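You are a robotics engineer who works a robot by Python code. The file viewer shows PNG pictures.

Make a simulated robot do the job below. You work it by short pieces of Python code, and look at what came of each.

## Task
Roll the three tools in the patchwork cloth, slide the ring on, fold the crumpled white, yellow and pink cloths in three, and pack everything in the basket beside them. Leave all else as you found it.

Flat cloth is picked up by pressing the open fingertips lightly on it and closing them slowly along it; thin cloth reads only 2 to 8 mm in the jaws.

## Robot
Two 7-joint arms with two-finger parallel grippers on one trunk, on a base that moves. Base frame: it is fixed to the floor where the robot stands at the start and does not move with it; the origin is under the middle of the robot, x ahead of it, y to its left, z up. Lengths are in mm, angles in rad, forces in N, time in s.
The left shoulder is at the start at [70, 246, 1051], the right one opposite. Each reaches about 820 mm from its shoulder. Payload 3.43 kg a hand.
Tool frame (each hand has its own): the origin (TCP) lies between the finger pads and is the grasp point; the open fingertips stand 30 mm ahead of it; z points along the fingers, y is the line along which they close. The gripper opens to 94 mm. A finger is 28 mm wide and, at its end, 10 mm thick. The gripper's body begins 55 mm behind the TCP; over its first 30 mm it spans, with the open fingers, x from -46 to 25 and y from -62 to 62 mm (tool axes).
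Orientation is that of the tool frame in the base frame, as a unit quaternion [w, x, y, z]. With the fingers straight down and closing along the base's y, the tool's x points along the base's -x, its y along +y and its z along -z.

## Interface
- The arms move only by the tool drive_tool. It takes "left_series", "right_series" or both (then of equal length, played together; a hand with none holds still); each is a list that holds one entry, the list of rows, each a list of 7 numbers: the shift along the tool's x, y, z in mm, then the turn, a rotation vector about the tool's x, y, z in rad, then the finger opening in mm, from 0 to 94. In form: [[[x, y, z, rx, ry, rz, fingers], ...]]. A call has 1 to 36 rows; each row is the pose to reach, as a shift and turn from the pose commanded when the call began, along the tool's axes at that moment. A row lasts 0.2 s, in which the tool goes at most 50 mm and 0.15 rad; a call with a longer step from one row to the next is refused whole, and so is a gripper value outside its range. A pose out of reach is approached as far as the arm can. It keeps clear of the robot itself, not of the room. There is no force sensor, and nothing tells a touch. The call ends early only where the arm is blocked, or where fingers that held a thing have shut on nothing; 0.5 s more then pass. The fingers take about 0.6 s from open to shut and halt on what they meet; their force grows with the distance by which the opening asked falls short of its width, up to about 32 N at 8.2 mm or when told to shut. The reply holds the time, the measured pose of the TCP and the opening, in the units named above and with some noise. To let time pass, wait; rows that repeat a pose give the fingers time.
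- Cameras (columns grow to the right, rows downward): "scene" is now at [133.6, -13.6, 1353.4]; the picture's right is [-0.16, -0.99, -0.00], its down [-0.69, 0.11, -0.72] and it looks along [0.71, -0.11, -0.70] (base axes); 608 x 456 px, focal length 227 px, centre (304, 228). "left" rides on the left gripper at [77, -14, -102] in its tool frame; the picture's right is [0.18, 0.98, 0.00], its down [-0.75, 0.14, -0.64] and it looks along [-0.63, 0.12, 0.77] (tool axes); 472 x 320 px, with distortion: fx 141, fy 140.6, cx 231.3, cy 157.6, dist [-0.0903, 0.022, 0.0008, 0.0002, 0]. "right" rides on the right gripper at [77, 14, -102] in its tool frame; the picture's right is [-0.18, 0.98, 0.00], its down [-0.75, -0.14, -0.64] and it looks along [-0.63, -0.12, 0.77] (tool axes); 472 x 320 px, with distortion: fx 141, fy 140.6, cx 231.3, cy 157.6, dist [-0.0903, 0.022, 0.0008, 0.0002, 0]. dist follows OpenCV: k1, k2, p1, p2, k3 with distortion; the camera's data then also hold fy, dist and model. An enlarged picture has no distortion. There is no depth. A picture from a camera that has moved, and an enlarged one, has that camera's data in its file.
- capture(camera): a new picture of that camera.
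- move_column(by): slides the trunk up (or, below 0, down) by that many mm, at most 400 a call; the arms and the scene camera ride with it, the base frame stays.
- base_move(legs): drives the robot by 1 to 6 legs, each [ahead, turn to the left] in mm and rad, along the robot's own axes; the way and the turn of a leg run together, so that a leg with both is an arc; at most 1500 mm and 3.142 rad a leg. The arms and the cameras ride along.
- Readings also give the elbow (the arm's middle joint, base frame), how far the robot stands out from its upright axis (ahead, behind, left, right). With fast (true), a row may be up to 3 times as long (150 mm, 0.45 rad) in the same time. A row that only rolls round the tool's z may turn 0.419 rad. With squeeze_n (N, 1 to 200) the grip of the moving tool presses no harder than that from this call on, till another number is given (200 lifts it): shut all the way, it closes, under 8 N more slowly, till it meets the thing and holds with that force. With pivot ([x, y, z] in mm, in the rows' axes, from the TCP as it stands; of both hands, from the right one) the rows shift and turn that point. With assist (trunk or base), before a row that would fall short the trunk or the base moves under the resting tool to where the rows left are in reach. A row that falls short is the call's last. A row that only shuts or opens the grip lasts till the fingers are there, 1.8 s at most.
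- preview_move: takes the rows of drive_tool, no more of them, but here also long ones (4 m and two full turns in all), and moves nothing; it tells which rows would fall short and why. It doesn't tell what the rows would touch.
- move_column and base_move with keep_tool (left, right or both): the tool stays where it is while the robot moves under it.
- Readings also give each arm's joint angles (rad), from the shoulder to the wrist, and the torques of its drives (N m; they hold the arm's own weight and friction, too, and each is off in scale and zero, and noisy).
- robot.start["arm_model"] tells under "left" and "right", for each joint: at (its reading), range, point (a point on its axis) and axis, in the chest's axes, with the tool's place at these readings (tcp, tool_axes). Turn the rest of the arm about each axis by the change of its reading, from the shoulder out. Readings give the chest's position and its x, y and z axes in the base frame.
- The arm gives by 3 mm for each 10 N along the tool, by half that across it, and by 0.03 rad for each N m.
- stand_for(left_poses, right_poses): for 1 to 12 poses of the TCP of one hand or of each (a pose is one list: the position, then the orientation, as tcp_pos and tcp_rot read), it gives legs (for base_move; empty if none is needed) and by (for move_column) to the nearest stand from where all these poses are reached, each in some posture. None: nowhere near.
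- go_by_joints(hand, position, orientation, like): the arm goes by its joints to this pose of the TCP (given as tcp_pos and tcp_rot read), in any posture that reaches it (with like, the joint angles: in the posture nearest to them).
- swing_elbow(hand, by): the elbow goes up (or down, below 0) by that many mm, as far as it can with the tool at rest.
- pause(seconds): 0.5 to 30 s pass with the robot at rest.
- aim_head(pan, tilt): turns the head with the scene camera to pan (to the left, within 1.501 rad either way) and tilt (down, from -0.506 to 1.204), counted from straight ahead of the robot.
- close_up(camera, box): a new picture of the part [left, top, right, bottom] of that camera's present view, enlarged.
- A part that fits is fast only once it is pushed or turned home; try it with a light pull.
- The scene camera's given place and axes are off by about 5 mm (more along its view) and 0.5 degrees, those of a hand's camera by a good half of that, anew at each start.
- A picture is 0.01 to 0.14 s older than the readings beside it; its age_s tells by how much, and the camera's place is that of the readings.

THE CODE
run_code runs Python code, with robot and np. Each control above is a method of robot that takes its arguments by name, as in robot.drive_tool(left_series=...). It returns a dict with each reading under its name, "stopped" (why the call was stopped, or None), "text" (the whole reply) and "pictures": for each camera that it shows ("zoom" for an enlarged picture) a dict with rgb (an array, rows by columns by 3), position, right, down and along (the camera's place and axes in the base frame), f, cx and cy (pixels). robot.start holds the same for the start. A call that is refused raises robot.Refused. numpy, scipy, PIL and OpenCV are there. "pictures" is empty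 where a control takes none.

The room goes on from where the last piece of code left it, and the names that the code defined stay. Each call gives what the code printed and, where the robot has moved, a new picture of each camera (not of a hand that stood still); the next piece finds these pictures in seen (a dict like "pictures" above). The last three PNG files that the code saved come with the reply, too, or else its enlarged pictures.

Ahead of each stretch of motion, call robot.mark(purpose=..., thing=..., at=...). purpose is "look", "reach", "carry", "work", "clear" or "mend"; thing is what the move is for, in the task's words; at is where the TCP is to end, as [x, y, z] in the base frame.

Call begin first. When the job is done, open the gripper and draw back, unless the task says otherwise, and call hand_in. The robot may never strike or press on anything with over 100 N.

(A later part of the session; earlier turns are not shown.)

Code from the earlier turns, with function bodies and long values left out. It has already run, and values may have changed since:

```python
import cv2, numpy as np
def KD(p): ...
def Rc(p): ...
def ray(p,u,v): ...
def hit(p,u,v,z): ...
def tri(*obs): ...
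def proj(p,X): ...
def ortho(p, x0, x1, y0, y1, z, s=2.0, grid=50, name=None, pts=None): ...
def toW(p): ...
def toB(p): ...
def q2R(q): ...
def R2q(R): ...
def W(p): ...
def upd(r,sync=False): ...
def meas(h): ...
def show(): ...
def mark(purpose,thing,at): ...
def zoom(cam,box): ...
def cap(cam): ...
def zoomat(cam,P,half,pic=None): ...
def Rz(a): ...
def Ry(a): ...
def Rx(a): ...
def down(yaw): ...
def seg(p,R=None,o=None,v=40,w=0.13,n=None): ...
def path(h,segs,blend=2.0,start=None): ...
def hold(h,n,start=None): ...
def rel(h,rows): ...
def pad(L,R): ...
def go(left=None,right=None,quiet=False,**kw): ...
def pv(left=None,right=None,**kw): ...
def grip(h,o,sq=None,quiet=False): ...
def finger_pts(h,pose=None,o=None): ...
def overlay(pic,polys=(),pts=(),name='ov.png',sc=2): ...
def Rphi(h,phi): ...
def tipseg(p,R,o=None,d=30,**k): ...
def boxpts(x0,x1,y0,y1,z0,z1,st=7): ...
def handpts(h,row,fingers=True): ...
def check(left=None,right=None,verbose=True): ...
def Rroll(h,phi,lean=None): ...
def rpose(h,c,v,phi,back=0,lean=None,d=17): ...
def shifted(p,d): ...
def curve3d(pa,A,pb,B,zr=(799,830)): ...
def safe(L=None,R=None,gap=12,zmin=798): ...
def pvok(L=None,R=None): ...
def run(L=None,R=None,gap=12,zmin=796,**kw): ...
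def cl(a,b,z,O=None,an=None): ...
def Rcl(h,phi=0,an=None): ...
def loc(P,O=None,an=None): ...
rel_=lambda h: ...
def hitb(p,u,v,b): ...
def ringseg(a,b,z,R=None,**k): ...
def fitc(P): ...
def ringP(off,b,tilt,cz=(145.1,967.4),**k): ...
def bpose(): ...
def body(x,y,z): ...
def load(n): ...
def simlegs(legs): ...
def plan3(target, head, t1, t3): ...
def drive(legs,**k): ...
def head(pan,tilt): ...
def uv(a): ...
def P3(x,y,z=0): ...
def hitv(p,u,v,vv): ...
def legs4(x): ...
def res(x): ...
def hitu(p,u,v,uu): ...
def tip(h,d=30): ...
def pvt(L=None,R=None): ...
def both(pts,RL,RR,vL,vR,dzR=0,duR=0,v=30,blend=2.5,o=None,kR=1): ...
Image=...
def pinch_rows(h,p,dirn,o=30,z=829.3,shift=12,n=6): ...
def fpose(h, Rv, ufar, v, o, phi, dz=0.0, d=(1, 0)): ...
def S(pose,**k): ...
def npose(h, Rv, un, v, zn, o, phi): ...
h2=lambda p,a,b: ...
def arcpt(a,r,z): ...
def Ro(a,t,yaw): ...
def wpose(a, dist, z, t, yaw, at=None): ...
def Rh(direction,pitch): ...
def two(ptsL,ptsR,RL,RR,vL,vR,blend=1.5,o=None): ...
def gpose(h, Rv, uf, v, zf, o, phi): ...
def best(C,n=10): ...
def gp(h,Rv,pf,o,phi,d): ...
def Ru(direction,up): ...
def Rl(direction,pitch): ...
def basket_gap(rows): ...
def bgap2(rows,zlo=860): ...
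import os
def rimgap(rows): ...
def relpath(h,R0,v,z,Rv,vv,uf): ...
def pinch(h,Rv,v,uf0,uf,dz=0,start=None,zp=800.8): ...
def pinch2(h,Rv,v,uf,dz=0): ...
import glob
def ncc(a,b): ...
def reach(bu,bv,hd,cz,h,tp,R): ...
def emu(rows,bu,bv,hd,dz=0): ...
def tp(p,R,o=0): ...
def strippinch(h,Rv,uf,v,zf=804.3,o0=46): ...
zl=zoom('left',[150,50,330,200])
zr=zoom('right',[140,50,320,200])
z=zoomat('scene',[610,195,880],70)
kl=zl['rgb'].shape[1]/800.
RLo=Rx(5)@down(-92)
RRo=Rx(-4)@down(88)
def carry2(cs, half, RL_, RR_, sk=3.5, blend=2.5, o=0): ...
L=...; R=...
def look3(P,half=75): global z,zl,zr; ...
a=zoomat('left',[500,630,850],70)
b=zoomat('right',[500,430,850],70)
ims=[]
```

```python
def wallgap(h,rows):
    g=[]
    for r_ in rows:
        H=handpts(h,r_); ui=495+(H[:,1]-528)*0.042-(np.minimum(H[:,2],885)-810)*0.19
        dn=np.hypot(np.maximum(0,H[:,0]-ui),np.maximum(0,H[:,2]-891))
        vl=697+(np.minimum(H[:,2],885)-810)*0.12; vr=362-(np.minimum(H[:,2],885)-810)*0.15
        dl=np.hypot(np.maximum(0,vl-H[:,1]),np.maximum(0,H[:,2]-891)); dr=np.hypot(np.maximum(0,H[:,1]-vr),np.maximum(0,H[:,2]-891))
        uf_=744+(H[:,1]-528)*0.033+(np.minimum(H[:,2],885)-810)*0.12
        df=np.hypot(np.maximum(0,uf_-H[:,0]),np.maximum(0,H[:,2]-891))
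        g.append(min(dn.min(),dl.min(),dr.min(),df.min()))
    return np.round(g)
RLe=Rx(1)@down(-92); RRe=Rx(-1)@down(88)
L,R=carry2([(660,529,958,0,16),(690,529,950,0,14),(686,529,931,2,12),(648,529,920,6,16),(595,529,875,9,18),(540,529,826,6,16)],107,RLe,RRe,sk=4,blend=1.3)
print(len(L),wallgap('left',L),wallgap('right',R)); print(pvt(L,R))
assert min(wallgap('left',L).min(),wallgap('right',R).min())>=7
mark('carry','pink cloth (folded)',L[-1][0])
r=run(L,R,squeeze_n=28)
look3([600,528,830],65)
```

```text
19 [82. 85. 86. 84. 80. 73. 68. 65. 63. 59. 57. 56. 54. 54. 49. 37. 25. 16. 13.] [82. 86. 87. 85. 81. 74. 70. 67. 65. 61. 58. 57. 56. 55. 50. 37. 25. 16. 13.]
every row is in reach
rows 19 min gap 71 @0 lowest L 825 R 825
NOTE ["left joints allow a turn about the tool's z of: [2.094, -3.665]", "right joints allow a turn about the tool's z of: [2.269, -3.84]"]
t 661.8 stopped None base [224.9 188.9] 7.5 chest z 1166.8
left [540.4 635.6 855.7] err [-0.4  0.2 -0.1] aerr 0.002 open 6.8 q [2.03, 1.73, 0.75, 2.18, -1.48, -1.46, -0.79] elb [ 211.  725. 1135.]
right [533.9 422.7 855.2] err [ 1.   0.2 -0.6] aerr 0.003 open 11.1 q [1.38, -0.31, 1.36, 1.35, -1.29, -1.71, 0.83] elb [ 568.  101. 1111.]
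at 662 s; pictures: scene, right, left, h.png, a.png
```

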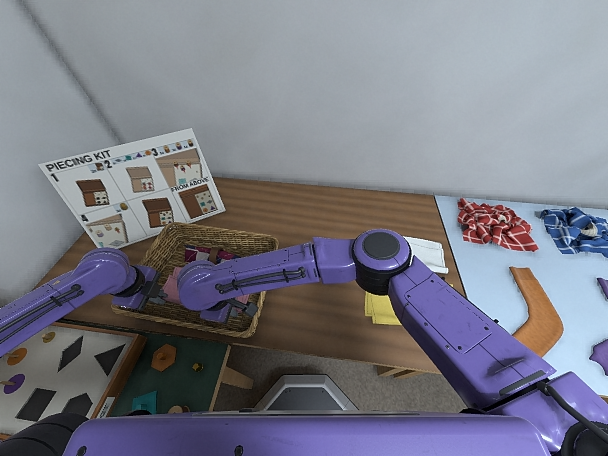

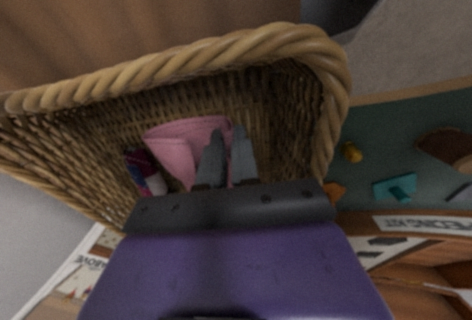

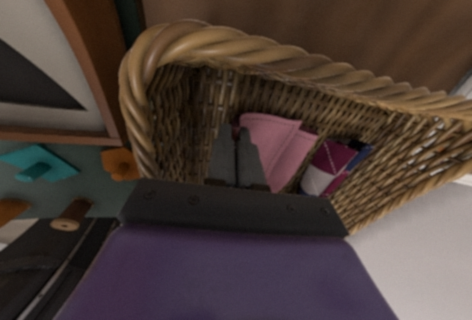

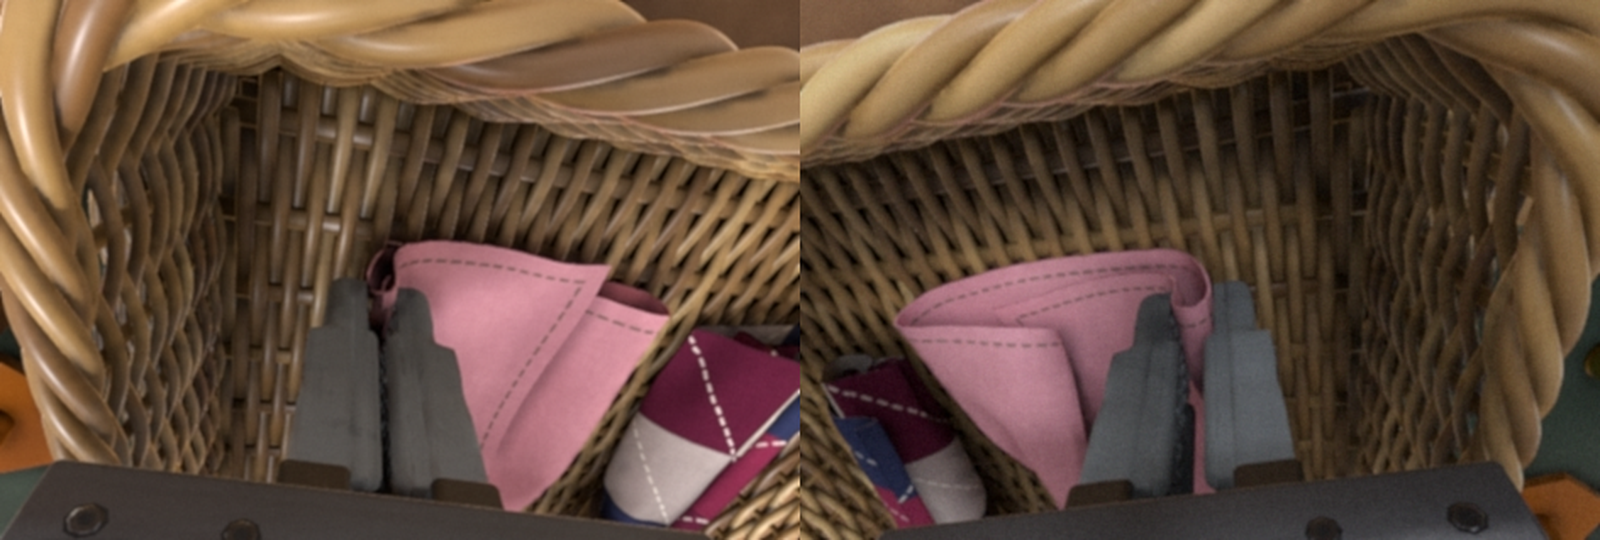

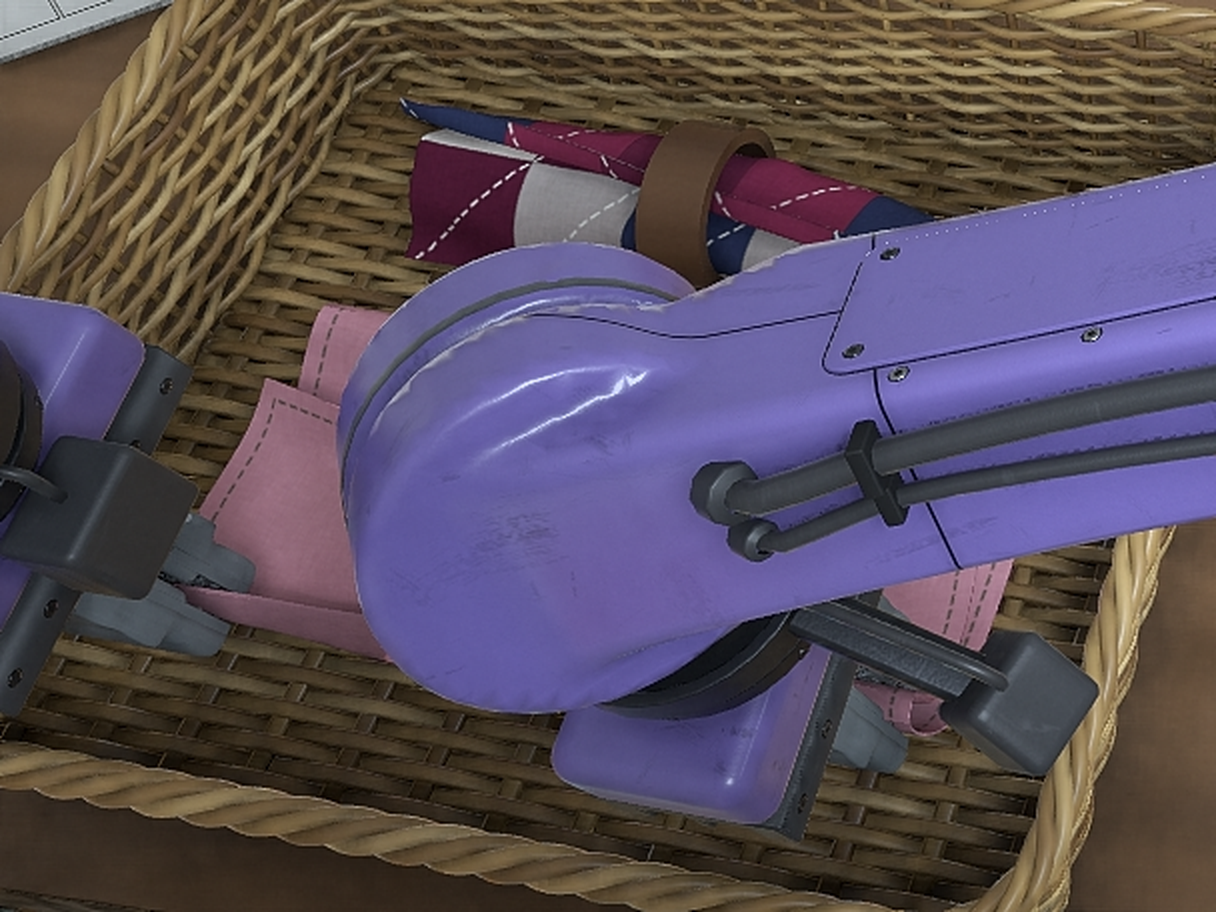

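```python
z2=zoom('right',[135,100,245,200]); Image.fromarray(z2['rgb']).resize((z2['rgb'].shape[1]*3,z2['rgb'].shape[0]*3),Image.LANCZOS).save('a.png')
z3=zoom('left',[215,100,345,200]); Image.fromarray(z3['rgb']).resize((z3['rgb'].shape[1]*3,z3['rgb'].shape[0]*3),Image.LANCZOS).save('b.png')
ortho(z2,520,700,380,560,815,s=4,grid=20,name='o.png');
```

```text
at 662 s; pictures: a.png, b.png, o.png
```

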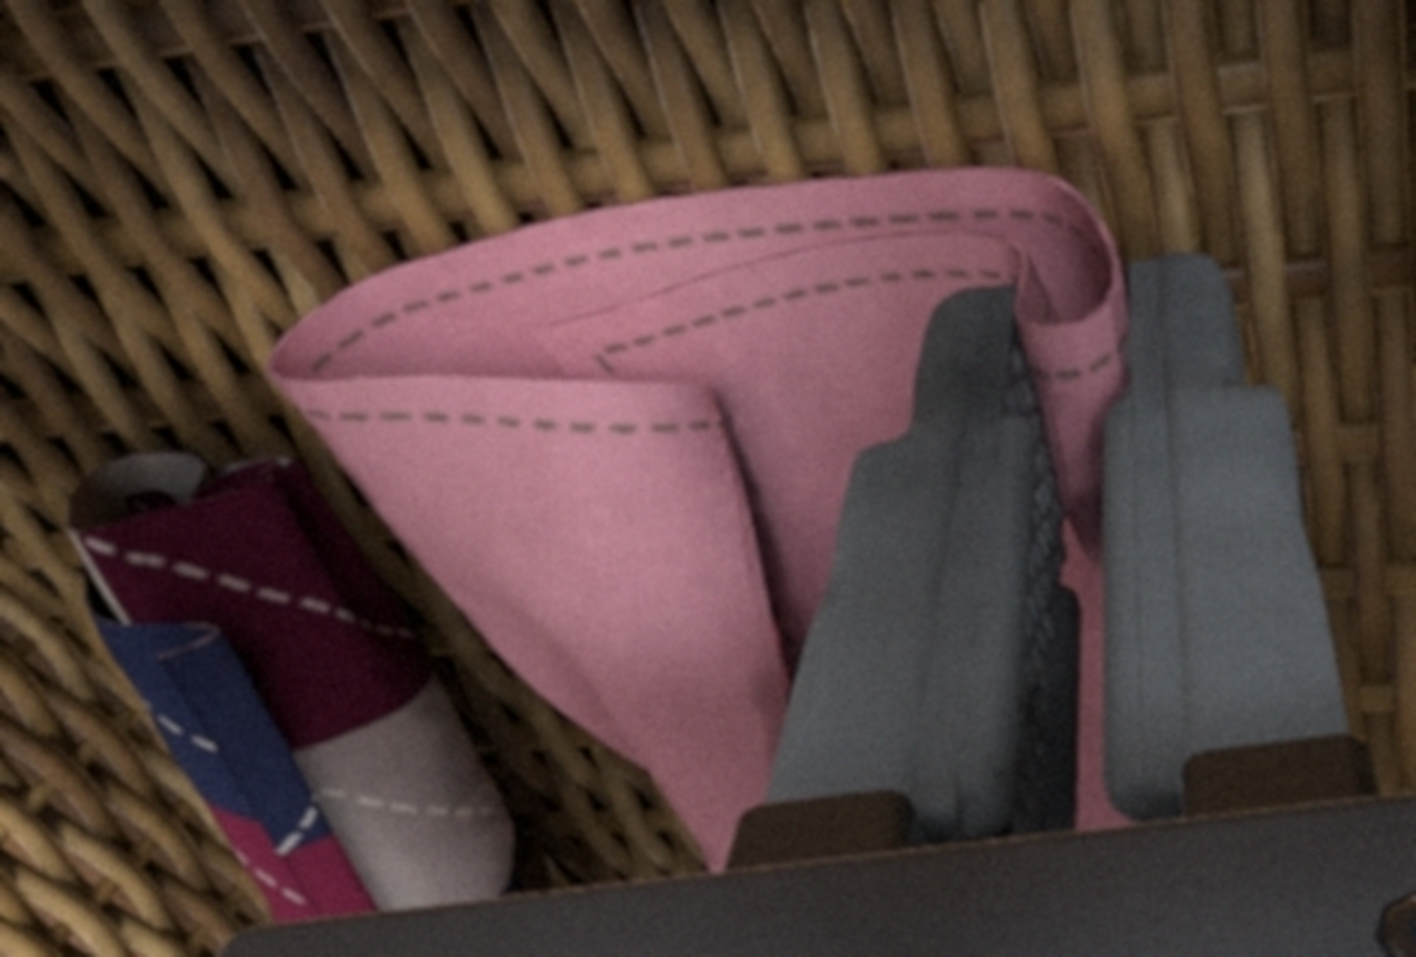

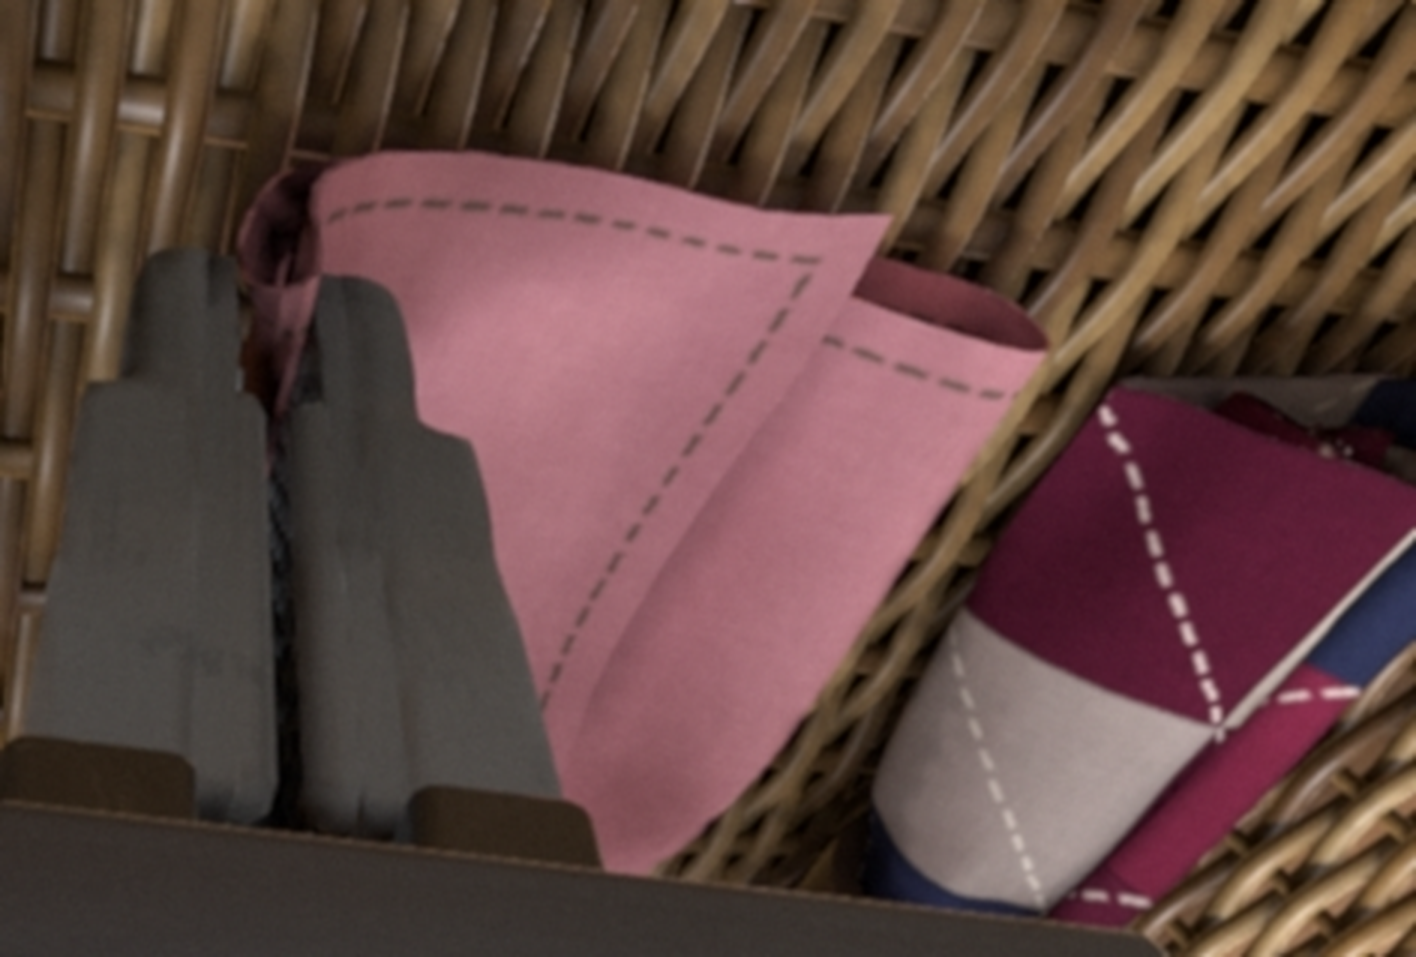

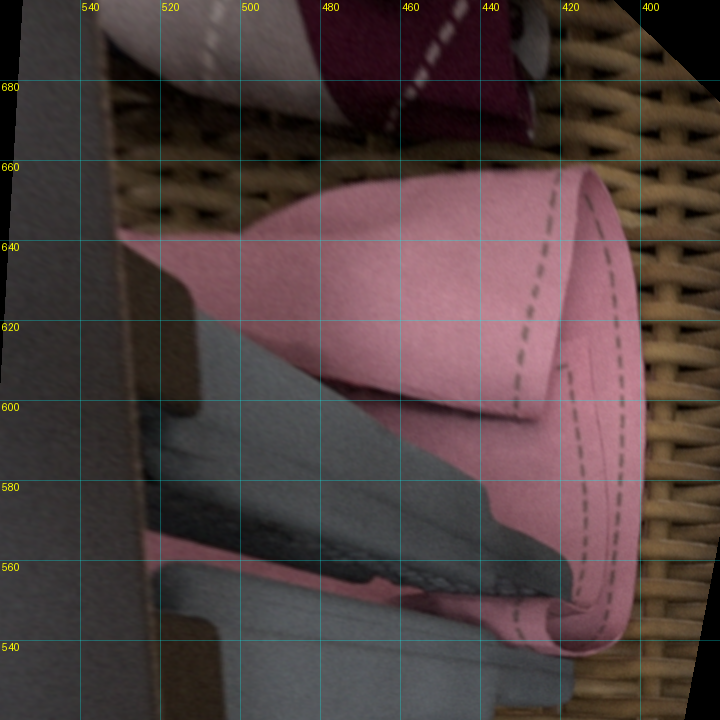

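```python
fz=sorted(glob.glob('pics/*zoom*.json'),key=lambda s:int(s.split('/')[1].split('_')[0]))[-24:]
ims=[]
for f in fz:
    p=load(f[5:-5]); print(f,np.round(p['position']),p['rgb'].shape,round(p['f']))
```

```text
pics/1269_zoom.json [ 233.  182. 1457.] (456, 608, 3) 1726
pics/1321_zoom.json [ 233.  181. 1458.] (456, 608, 3) 1150
pics/1324_zoom.json [541. 363. 981.] (319, 472, 3) 702
pics/1326_zoom.json [546.   7. 978.] (319, 472, 3) 699
pics/1329_zoom.json [539. 363. 982.] (319, 472, 3) 702
pics/1331_zoom.json [543.   9. 978.] (319, 472, 3) 696
pics/1335_zoom.json [541. 368. 938.] (319, 472, 3) 323
pics/1336_zoom.json [544.   8. 932.] (319, 472, 3) 325
pics/1340_zoom.json [546. 368. 937.] (319, 472, 3) 323
pics/1341_zoom.json [548.   7. 930.] (319, 472, 3) 325
pics/1343_zoom.json [ 350.  203. 1458.] (456, 608, 3) 1056
pics/1347_zoom.json [ 597.  373. 1072.] (319, 472, 3) 278
pics/1348_zoom.json [ 599.    8. 1071.] (319, 472, 3) 279
pics/1350_zoom.json [ 350.  203. 1458.] (456, 608, 3) 986
pics/1356_zoom.json [ 624.  701. 1086.] (319, 472, 3) 278
pics/1357_zoom.json [ 613.  354. 1084.] (319, 472, 3) 279
pics/1359_zoom.json [ 350.  204. 1458.] (456, 608, 3) 920
pics/1364_zoom.json [ 624.  701. 1086.] (319, 472, 3) 424
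pics/1366_zoom.json [ 613.  354. 1084.] (319, 472, 3) 422
pics/1370_zoom.json [518. 712. 958.] (319, 472, 3) 278
pics/1371_zoom.json [507. 348. 955.] (319, 472, 3) 279
pics/1373_zoom.json [ 350.  204. 1458.] (456, 608, 3) 1056
pics/1375_zoom.json [507. 348. 955.] (319, 472, 3) 426
pics/1376_zoom.json [518. 712. 958.] (319, 472, 3) 420
at 662 s; pictures: none, as the robot has not moved
```

```python
def crop(n,box,size=(520,520)):
    return np.array(Image.fromarray(load(n)['rgb']).crop(box).resize(size,Image.BICUBIC))
Image.fromarray(np.hstack([crop('1341_zoom',(160,90,290,220)),crop('1348_zoom',(160,95,290,225)),crop('1357_zoom',(160,95,290,225))])).save('a.png')
Image.fromarray(np.hstack([crop('1359_zoom',(420,130,520,240),(700,770)),crop('1373_zoom',(420,260,540,392),(700,770))])).save('b.png')
Image.fromarray(np.hstack([crop('1347_zoom',(160,85,290,215)),crop('1356_zoom',(160,85,290,215)),crop('1370_zoom',(190,110,320,240))])).save('c.png')
```

```text
at 662 s; pictures: a.png, b.png, c.png
```

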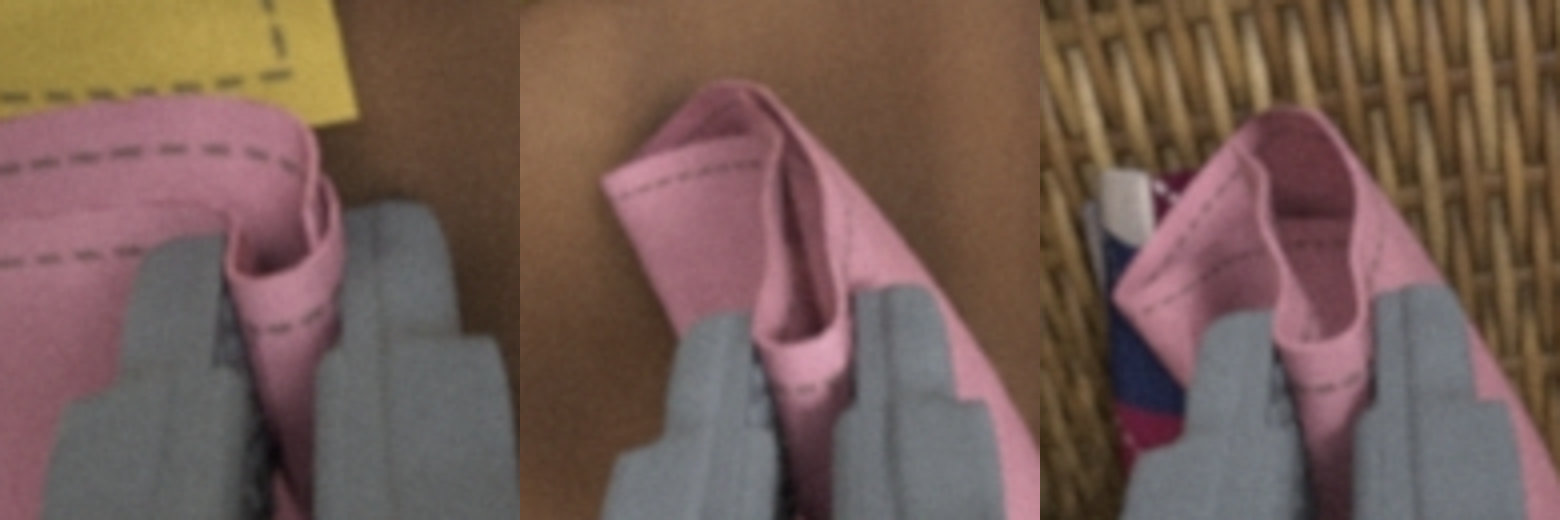

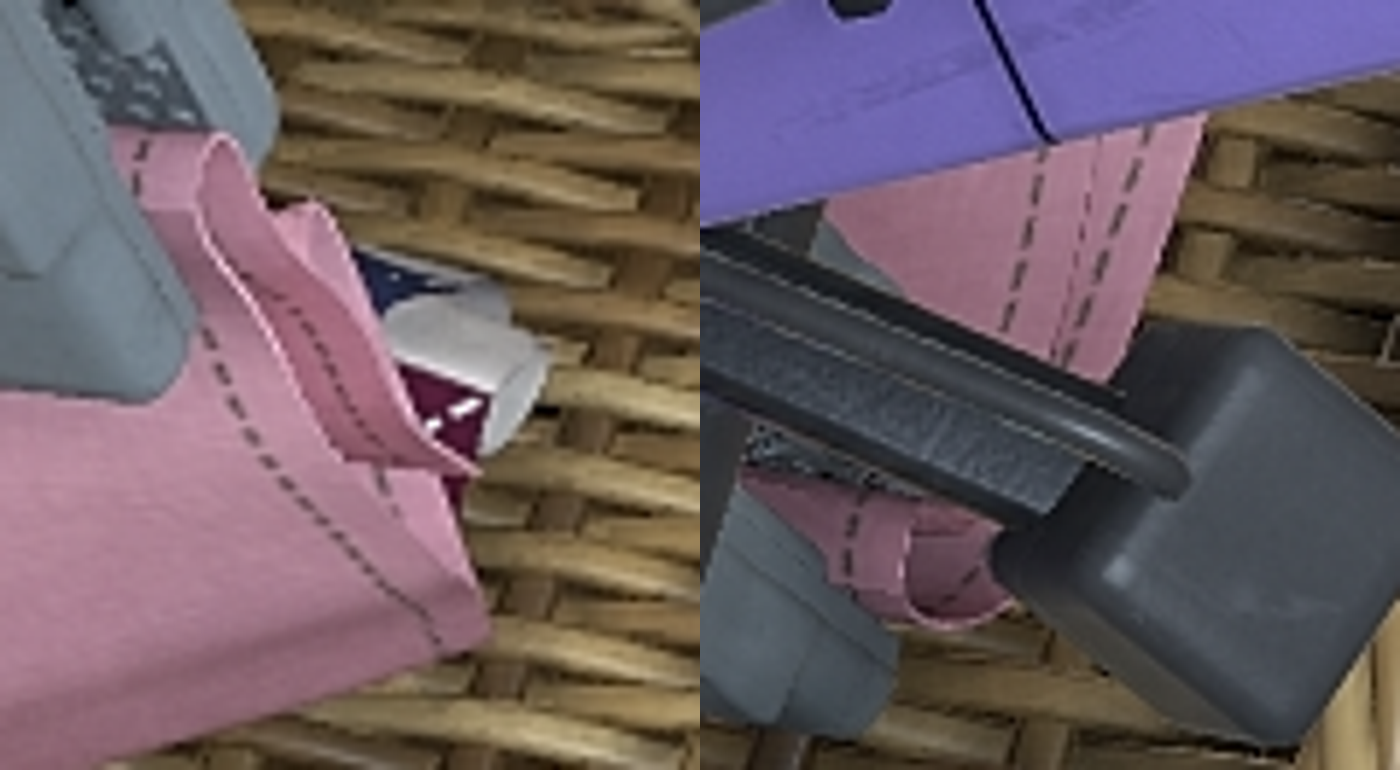

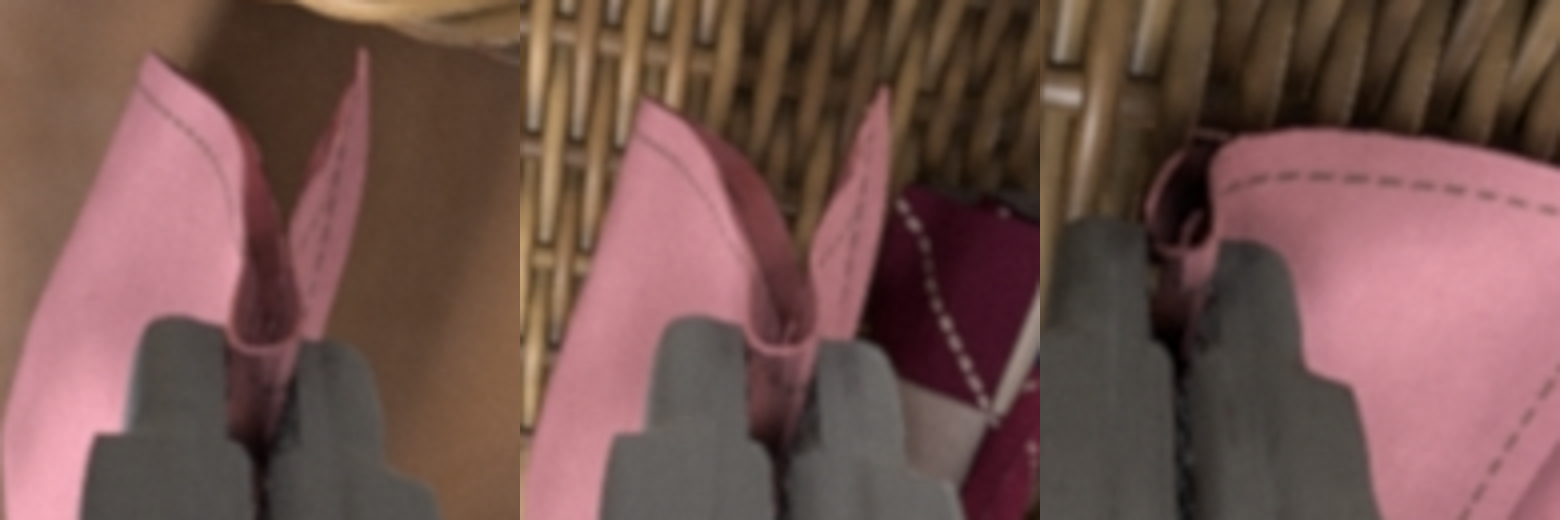

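```python
zt=zoom('left',[220,108,262,150]); Image.fromarray(zt['rgb']).resize((zt['rgb'].shape[1]*3,zt['rgb'].shape[0]*3),Image.BICUBIC).save('a.png')
p59=load('1359_zoom')
print('top edge near left', hitu(p59,260/2,224/2,635), hitu(p59,400/2,238/2,634),'right',hitu(p59,890/2,297/2,629))
print('left side edge', hitu(p59,190/2,282/2,630),'finger corners',hitu(p59,165/2,272/2,622),hitu(p59,245/2,287/2,622))
P_,R_=meas('left')[:2]
def tool_ray(p,u,v,zs):
    d=R_.T@ray(p,u,v); o_=R_.T@(np.array(p['position'])-P_)
    return [np.round(o_+d*(z_-o_[2])/d[2],1).tolist() for z_ in zs]
print(zt['rgb'].shape)
globals()['tool_ray']=tool_ray
```

```text
top edge near left [635.  623.4 959.3] [634.  573.4 962.2] right [629.  407.5 968.7]
left side edge [630.  664.9 923.5] finger corners [622.  657.7 943.7] [622.  631.8 939.8]
(319, 472, 3)
at 662 s; pictures: a.png
```

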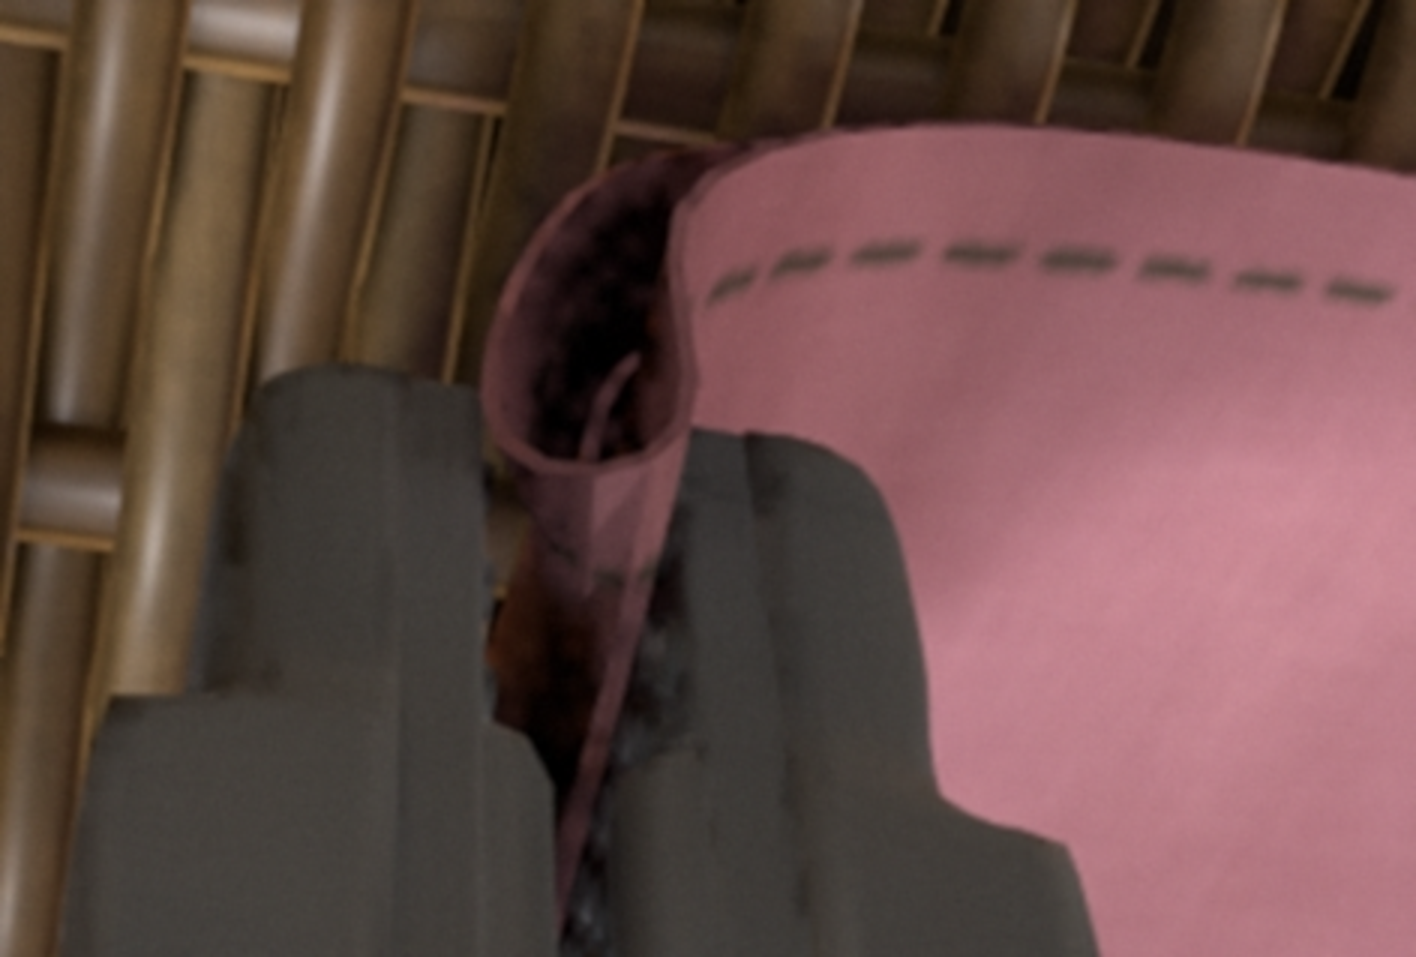

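```python
for nm,px in {'loop top':(595,465),'stitch on top':(605,578),'inner edge':(630,360),'inner top':(590,455),'finger tip corner near':(470,385),'finger tip far':(700,430),'outer low':(720,170)}.items():
    print(nm,tool_ray(zt,px[0]/3,px[1]/3,[10,15,20,25,30]))
```

```text
loop top [[19.6, 0.8, 10.0], [17.0, 1.5, 15.0], [14.5, 2.2, 20.0], [11.9, 2.9, 25.0], [9.3, 3.6, 30.0]]
stitch on top [[14.7, 2.3, 10.0], [11.9, 3.0, 15.0], [9.1, 3.8, 20.0], [6.3, 4.5, 25.0], [3.5, 5.3, 30.0]]
inner edge [[24.3, 1.3, 10.0], [21.9, 2.0, 15.0], [19.5, 2.7, 20.0], [17.1, 3.4, 25.0], [14.8, 4.1, 30.0]]
inner top [[20.0, 0.6, 10.0], [17.4, 1.2, 15.0], [14.9, 1.9, 20.0], [12.3, 2.6, 25.0], [9.8, 3.2, 30.0]]
finger tip corner near [[22.1, -4.6, 10.0], [19.6, -4.2, 15.0], [17.2, -3.8, 20.0], [14.7, -3.3, 25.0], [12.2, -2.9, 30.0]]
finger tip far [[21.8, 4.6, 10.0], [19.4, 5.4, 15.0], [16.9, 6.3, 20.0], [14.4, 7.1, 25.0], [11.9, 8.0, 30.0]]
outer low [[32.3, 2.9, 10.0], [30.3, 3.7, 15.0], [28.3, 4.5, 20.0], [26.3, 5.2, 25.0], [24.3, 6.0, 30.0]]
at 662 s; pictures: none, as the robot has not moved
```

```python
L,R=carry2([(526,529,823,3,6,0),(526,529,823,3,0.1,0)],107,RLe,RRe,sk=4,blend=0.8)
L=L[:4];R=R[:4]
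def opn(rows,os_): return rows+[(rows[-1][0],rows[-1][1],float(o_)) for o_ in os_]
L=opn(L,[17,17]); R=opn(R,[20,20])
L+=path('left',[tipseg([533,636,862],Ry(-2)@RLe,20,n=2.5),tipseg([580,636,880],RLe,36,n=2.5),tipseg([626,636,872],RLe,40,n=2.5)],blend=1.2,start=L[-1])
R+=path('right',[tipseg([525,422,862],Ry(-2)@RRe,22,n=2.5),tipseg([578,424,880],RRe,36,n=2.5),tipseg([626,426,872],RRe,40,n=2.5)],blend=1.2,start=R[-1])
L,R=pad(L,R)
print(len(L),wallgap('left',L),wallgap('right',R)); print([ (l_[0]+30*l_[1][:,2]).round().tolist() for l_ in L[:7]]); print(pvt(L,R))
```

```text
15 [13. 13. 13. 13. 10. 10. 11. 15. 19. 32. 47. 53. 53. 53. 53.] [13. 13. 13. 13.  9.  9. 11. 14. 19. 34. 52. 57. 57. 58. 58.]
[[541.0, 636.0, 825.0], [537.0, 636.0, 824.0], [532.0, 636.0, 823.0], [530.0, 636.0, 823.0], [530.0, 636.0, 823.0], [530.0, 636.0, 823.0], [530.0, 636.0, 829.0]]
every row is in reach
at 662 s; pictures: scene
```

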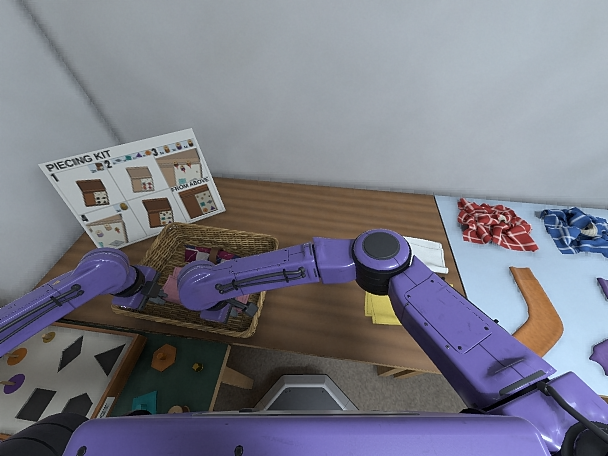

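```python
mark('mend','pink cloth: inner flap slipped',L[-1][0])
r=run(L,R,squeeze_n=28)
look3([590,528,820],65)
_=ortho(z,480,740,360,700,816,s=3,grid=20,name='o.png')
```

```text
rows 15 min gap 90 @14 lowest L 822 R 822
NOTE ["left joints allow a turn about the tool's z of: [2.269, -5.411]", "right joints allow a turn about the tool's z of: [2.618, -3.491]"]
t 665.4 stopped None base [224.9 188.9] 7.5 chest z 1166.5
left [626.5 635.4 901.9] err [ 0.5 -0.1 -0.1] aerr 0.003 open 39.8 q [2.03, 1.32, 0.84, 1.87, -1.12, -1.52, -0.77] elb [ 320.  725. 1191.]
right [626.6 426.7 901.1] err [ 0.6  0.1 -0.9] aerr 0.001 open 39.1 q [1.41, -0.31, 1.51, 1.04, -1.12, -1.82, 0.52] elb [ 571.  100. 1123.]
at 665 s; pictures: scene, right, left, h.png, a.png, o.png
```

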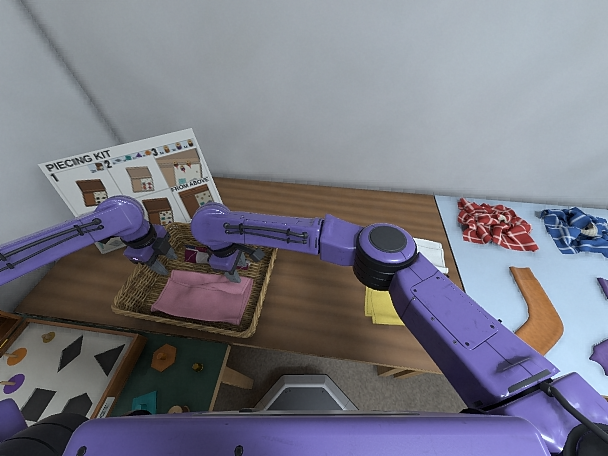

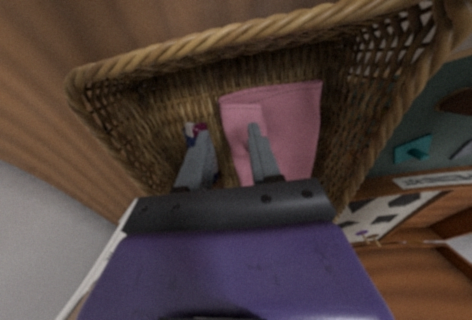

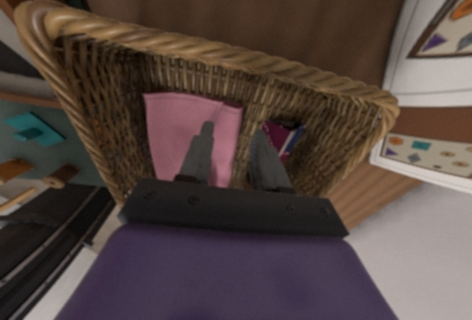

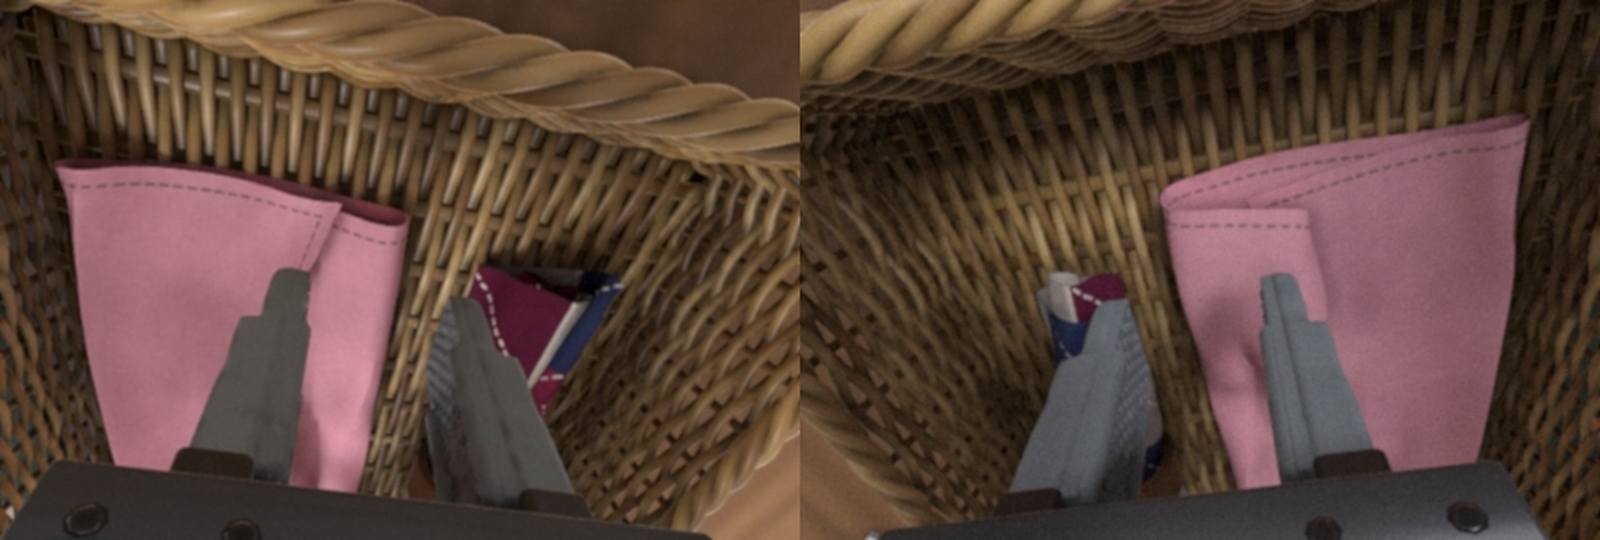

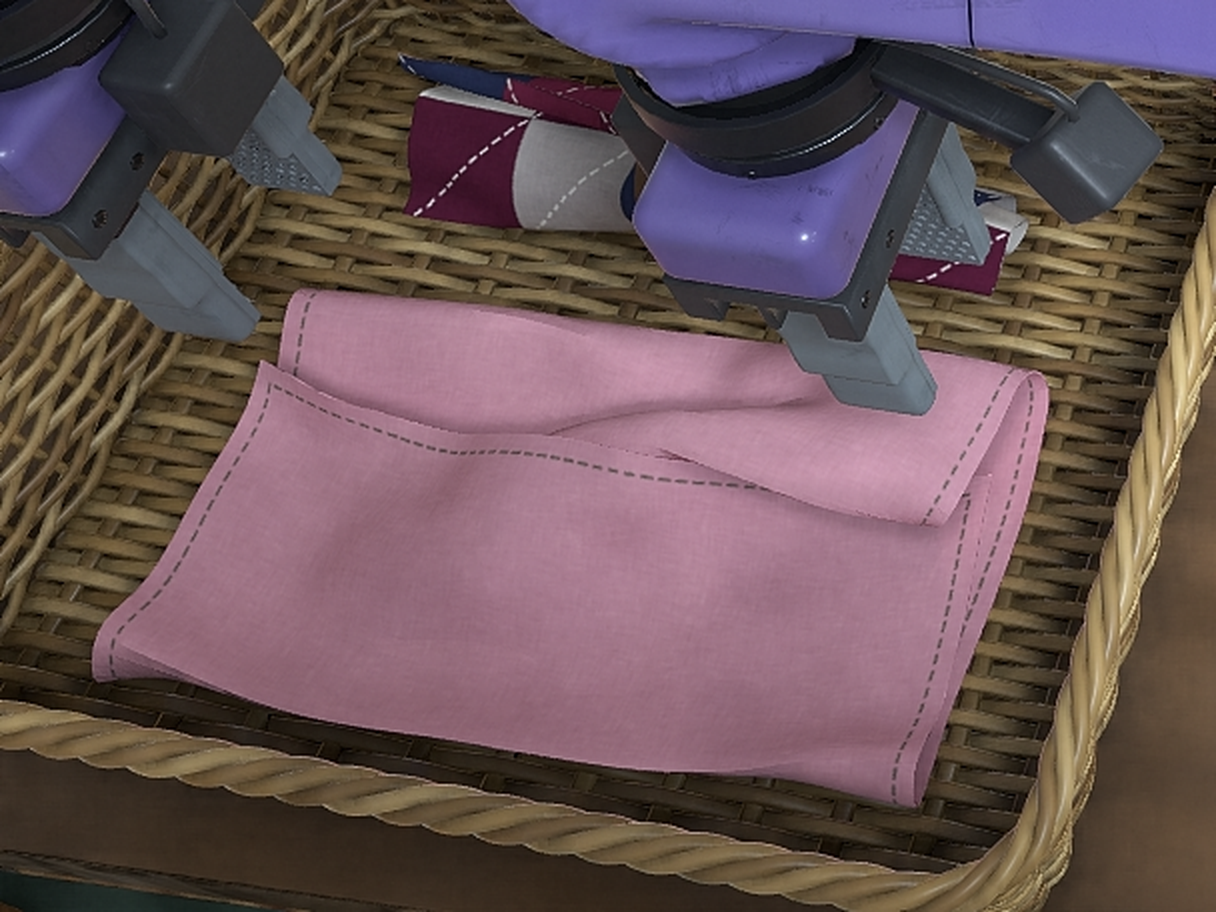

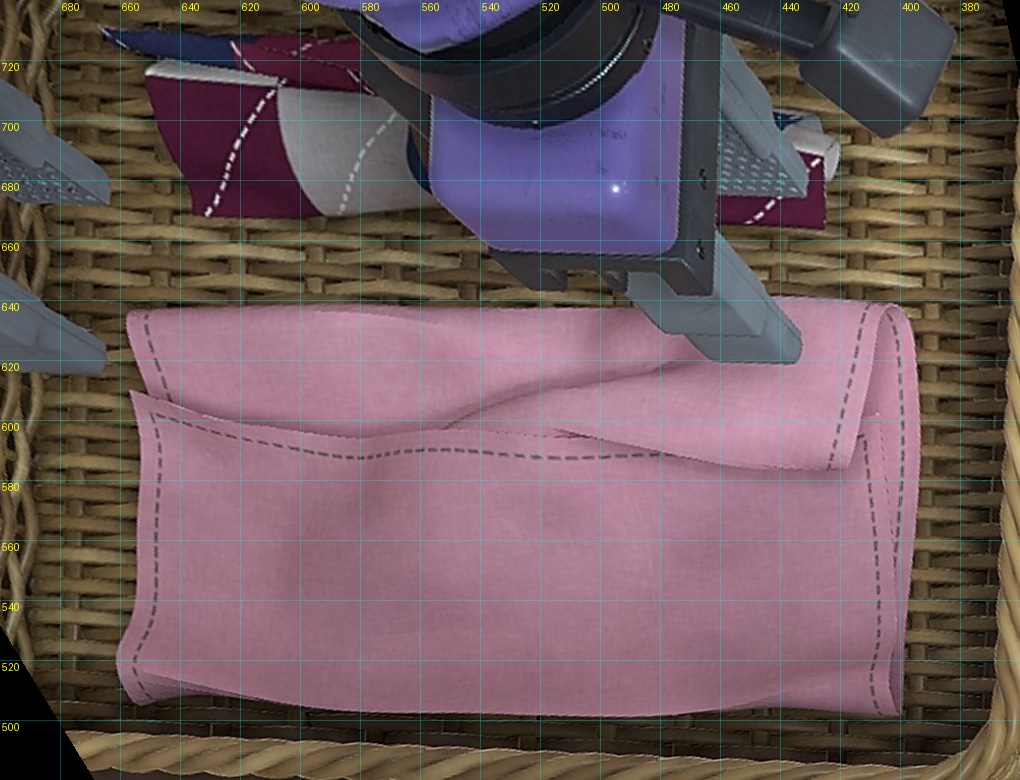

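```python
z2=zoom('right',[205,85,275,135]); z3=zoom('left',[195,85,265,135]); z4=zoomat('scene',[615,420,820],18)
Image.fromarray(np.hstack([z3['rgb'],z2['rgb']])).resize((1600,540),Image.LANCZOS).save('h.png')
Image.fromarray(z4['rgb']).resize((1216,912),Image.LANCZOS).save('a.png')
print('R apex',tri((z,1030/2,368/2),(zr,(1163-800)*kl,203*kl)))
print('R nose',tri((z,945/2,525/2),(zr,(1308-800)*kl,210*kl)))
print('R topflap corner',tri((z,991/2,475/2),(zr,(1240-800)*kl,202*kl)))
print('L apex',tri((z,293/2,291/2),(zl,408*kl,220*kl)))
print('L topflap corner',tri((z,261/2,361/2),(zl,340*kl,204*kl)))
```

```text
R apex (array([639.1, 404.6, 816.4]), array([0.3, 0.3]))
R nose (array([584.5, 418.4, 815.2]), array([1.7, 1.7]))
R topflap corner (array([609.9, 415.4, 795.7]), array([2.1, 2.1]))
L apex (array([636.2, 653.5, 821.9]), array([3.8, 3.8]))
L topflap corner (array([610.9, 654. , 818. ]), array([2.4, 2.4]))
at 665 s; pictures: h.png, a.png
```

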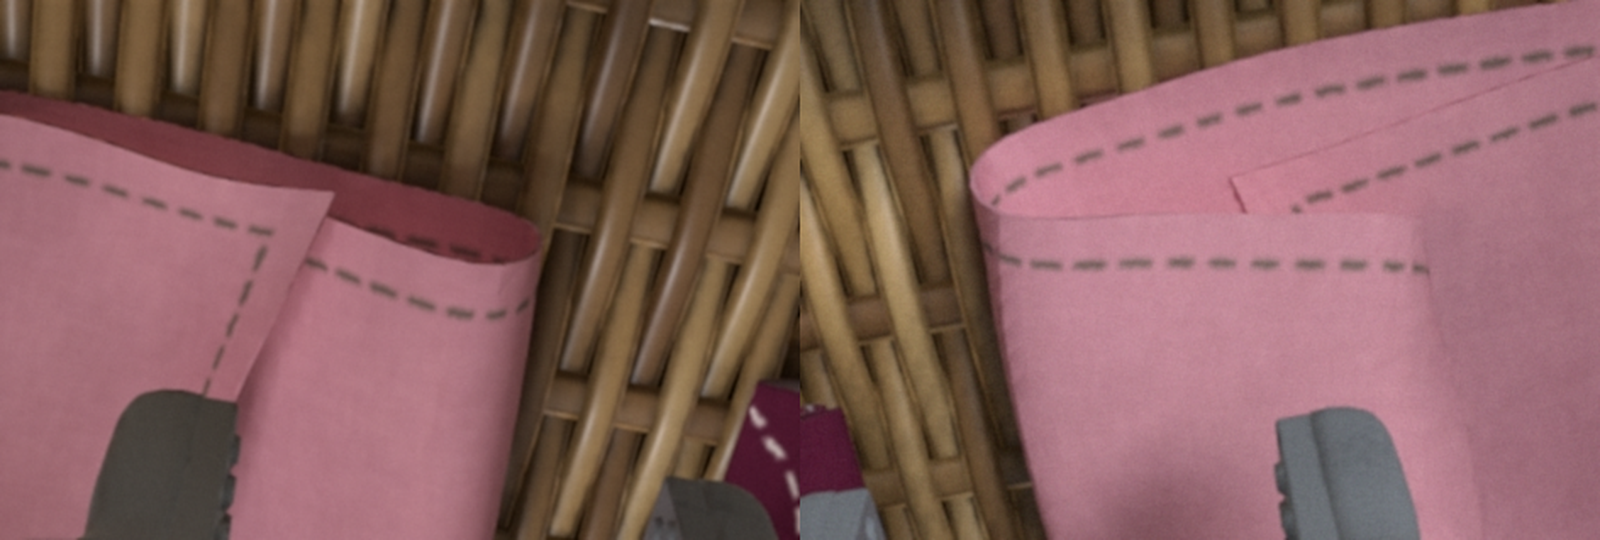

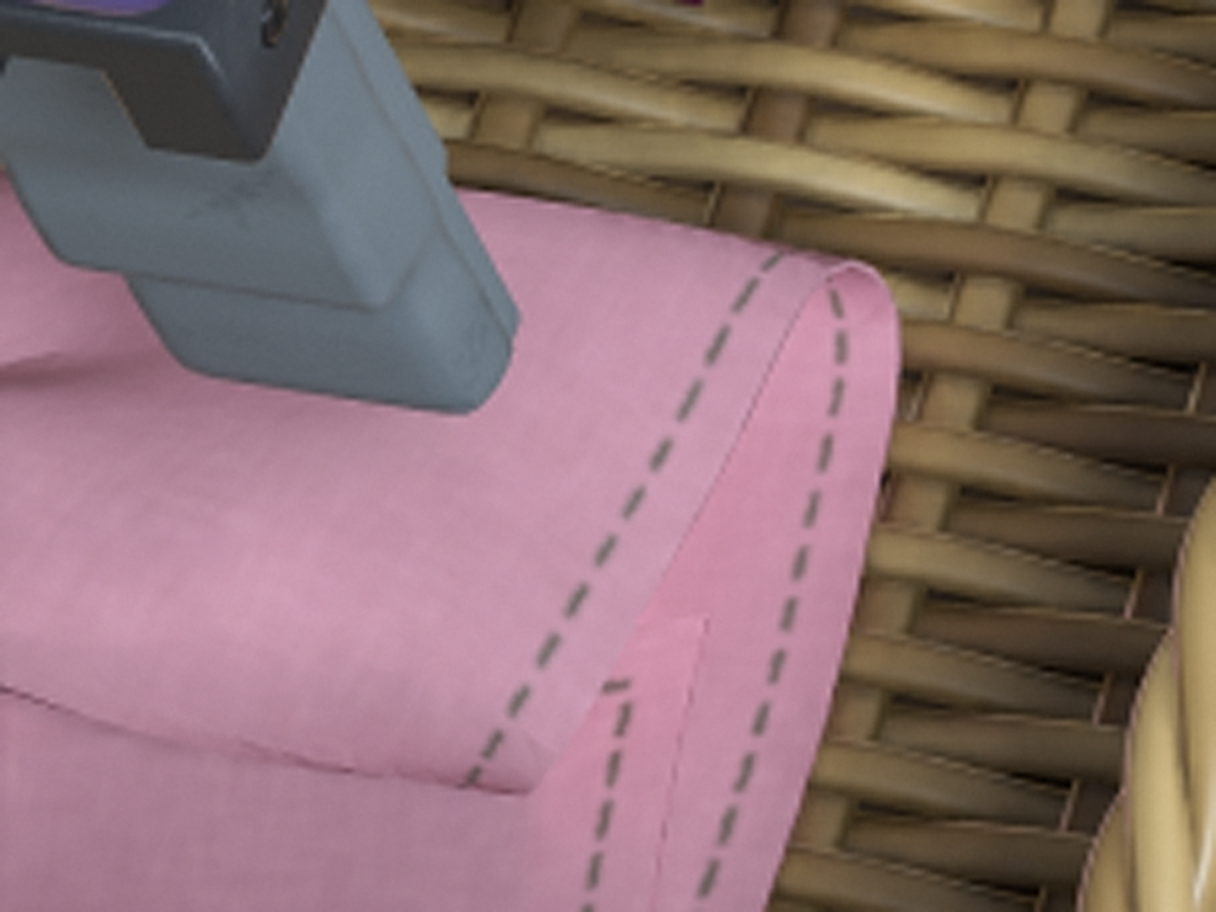

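```python
RLk=down(-92); RRk=down(88)
L=path('left',[S(gp('left',RLk,(617,638,835),32,3,(-1,0)),n=2.5),S(gp('left',RLk,(617,638,812.8),32,3,(-1,0)),n=3.5)],blend=1.0)
R=path('right',[S(gp('right',RRk,(618,415,835),32,3,(-1,0)),n=2.5),S(gp('right',RRk,(618,415,813.4),32,3,(-1,0)),n=3.5)],blend=1.0)
L,R=pad(L,R); print(wallgap('left',L),wallgap('right',R))
mark('mend','pink cloth: far fold',L[-1][0])
r=run(L,R,squeeze_n=28)
look3([590,528,820],65)
```

```text
[52. 50. 47. 46. 45. 42. 38.] [55. 48. 42. 41. 39. 38. 37.]
rows 7 min gap 94 @0 lowest L 811 R 810
NOTE ["left joints allow a turn about the tool's z of: [2.094, -5.411]", "right joints allow a turn about the tool's z of: [2.793, -3.316]"]
t 667.1 stopped None base [224.9 188.9] 7.5 chest z 1166.1
left [635.1 637.7 841.7] err [ 0.5 -0.3 -0.2] aerr 0.005 open 31.9 q [1.88, 1.18, 0.81, 1.73, -1.13, -1.34, -0.88] elb [ 356.  715. 1186.]
right [636.6 414.9 841.5] err [ 1.1 -0.1 -0.3] aerr 0.004 open 32.1 q [1.3, -0.28, 1.48, 0.98, -1.21, -1.7, 0.39] elb [ 567.   93. 1091.]
at 667 s; pictures: scene, right, left, h.png, a.png
```

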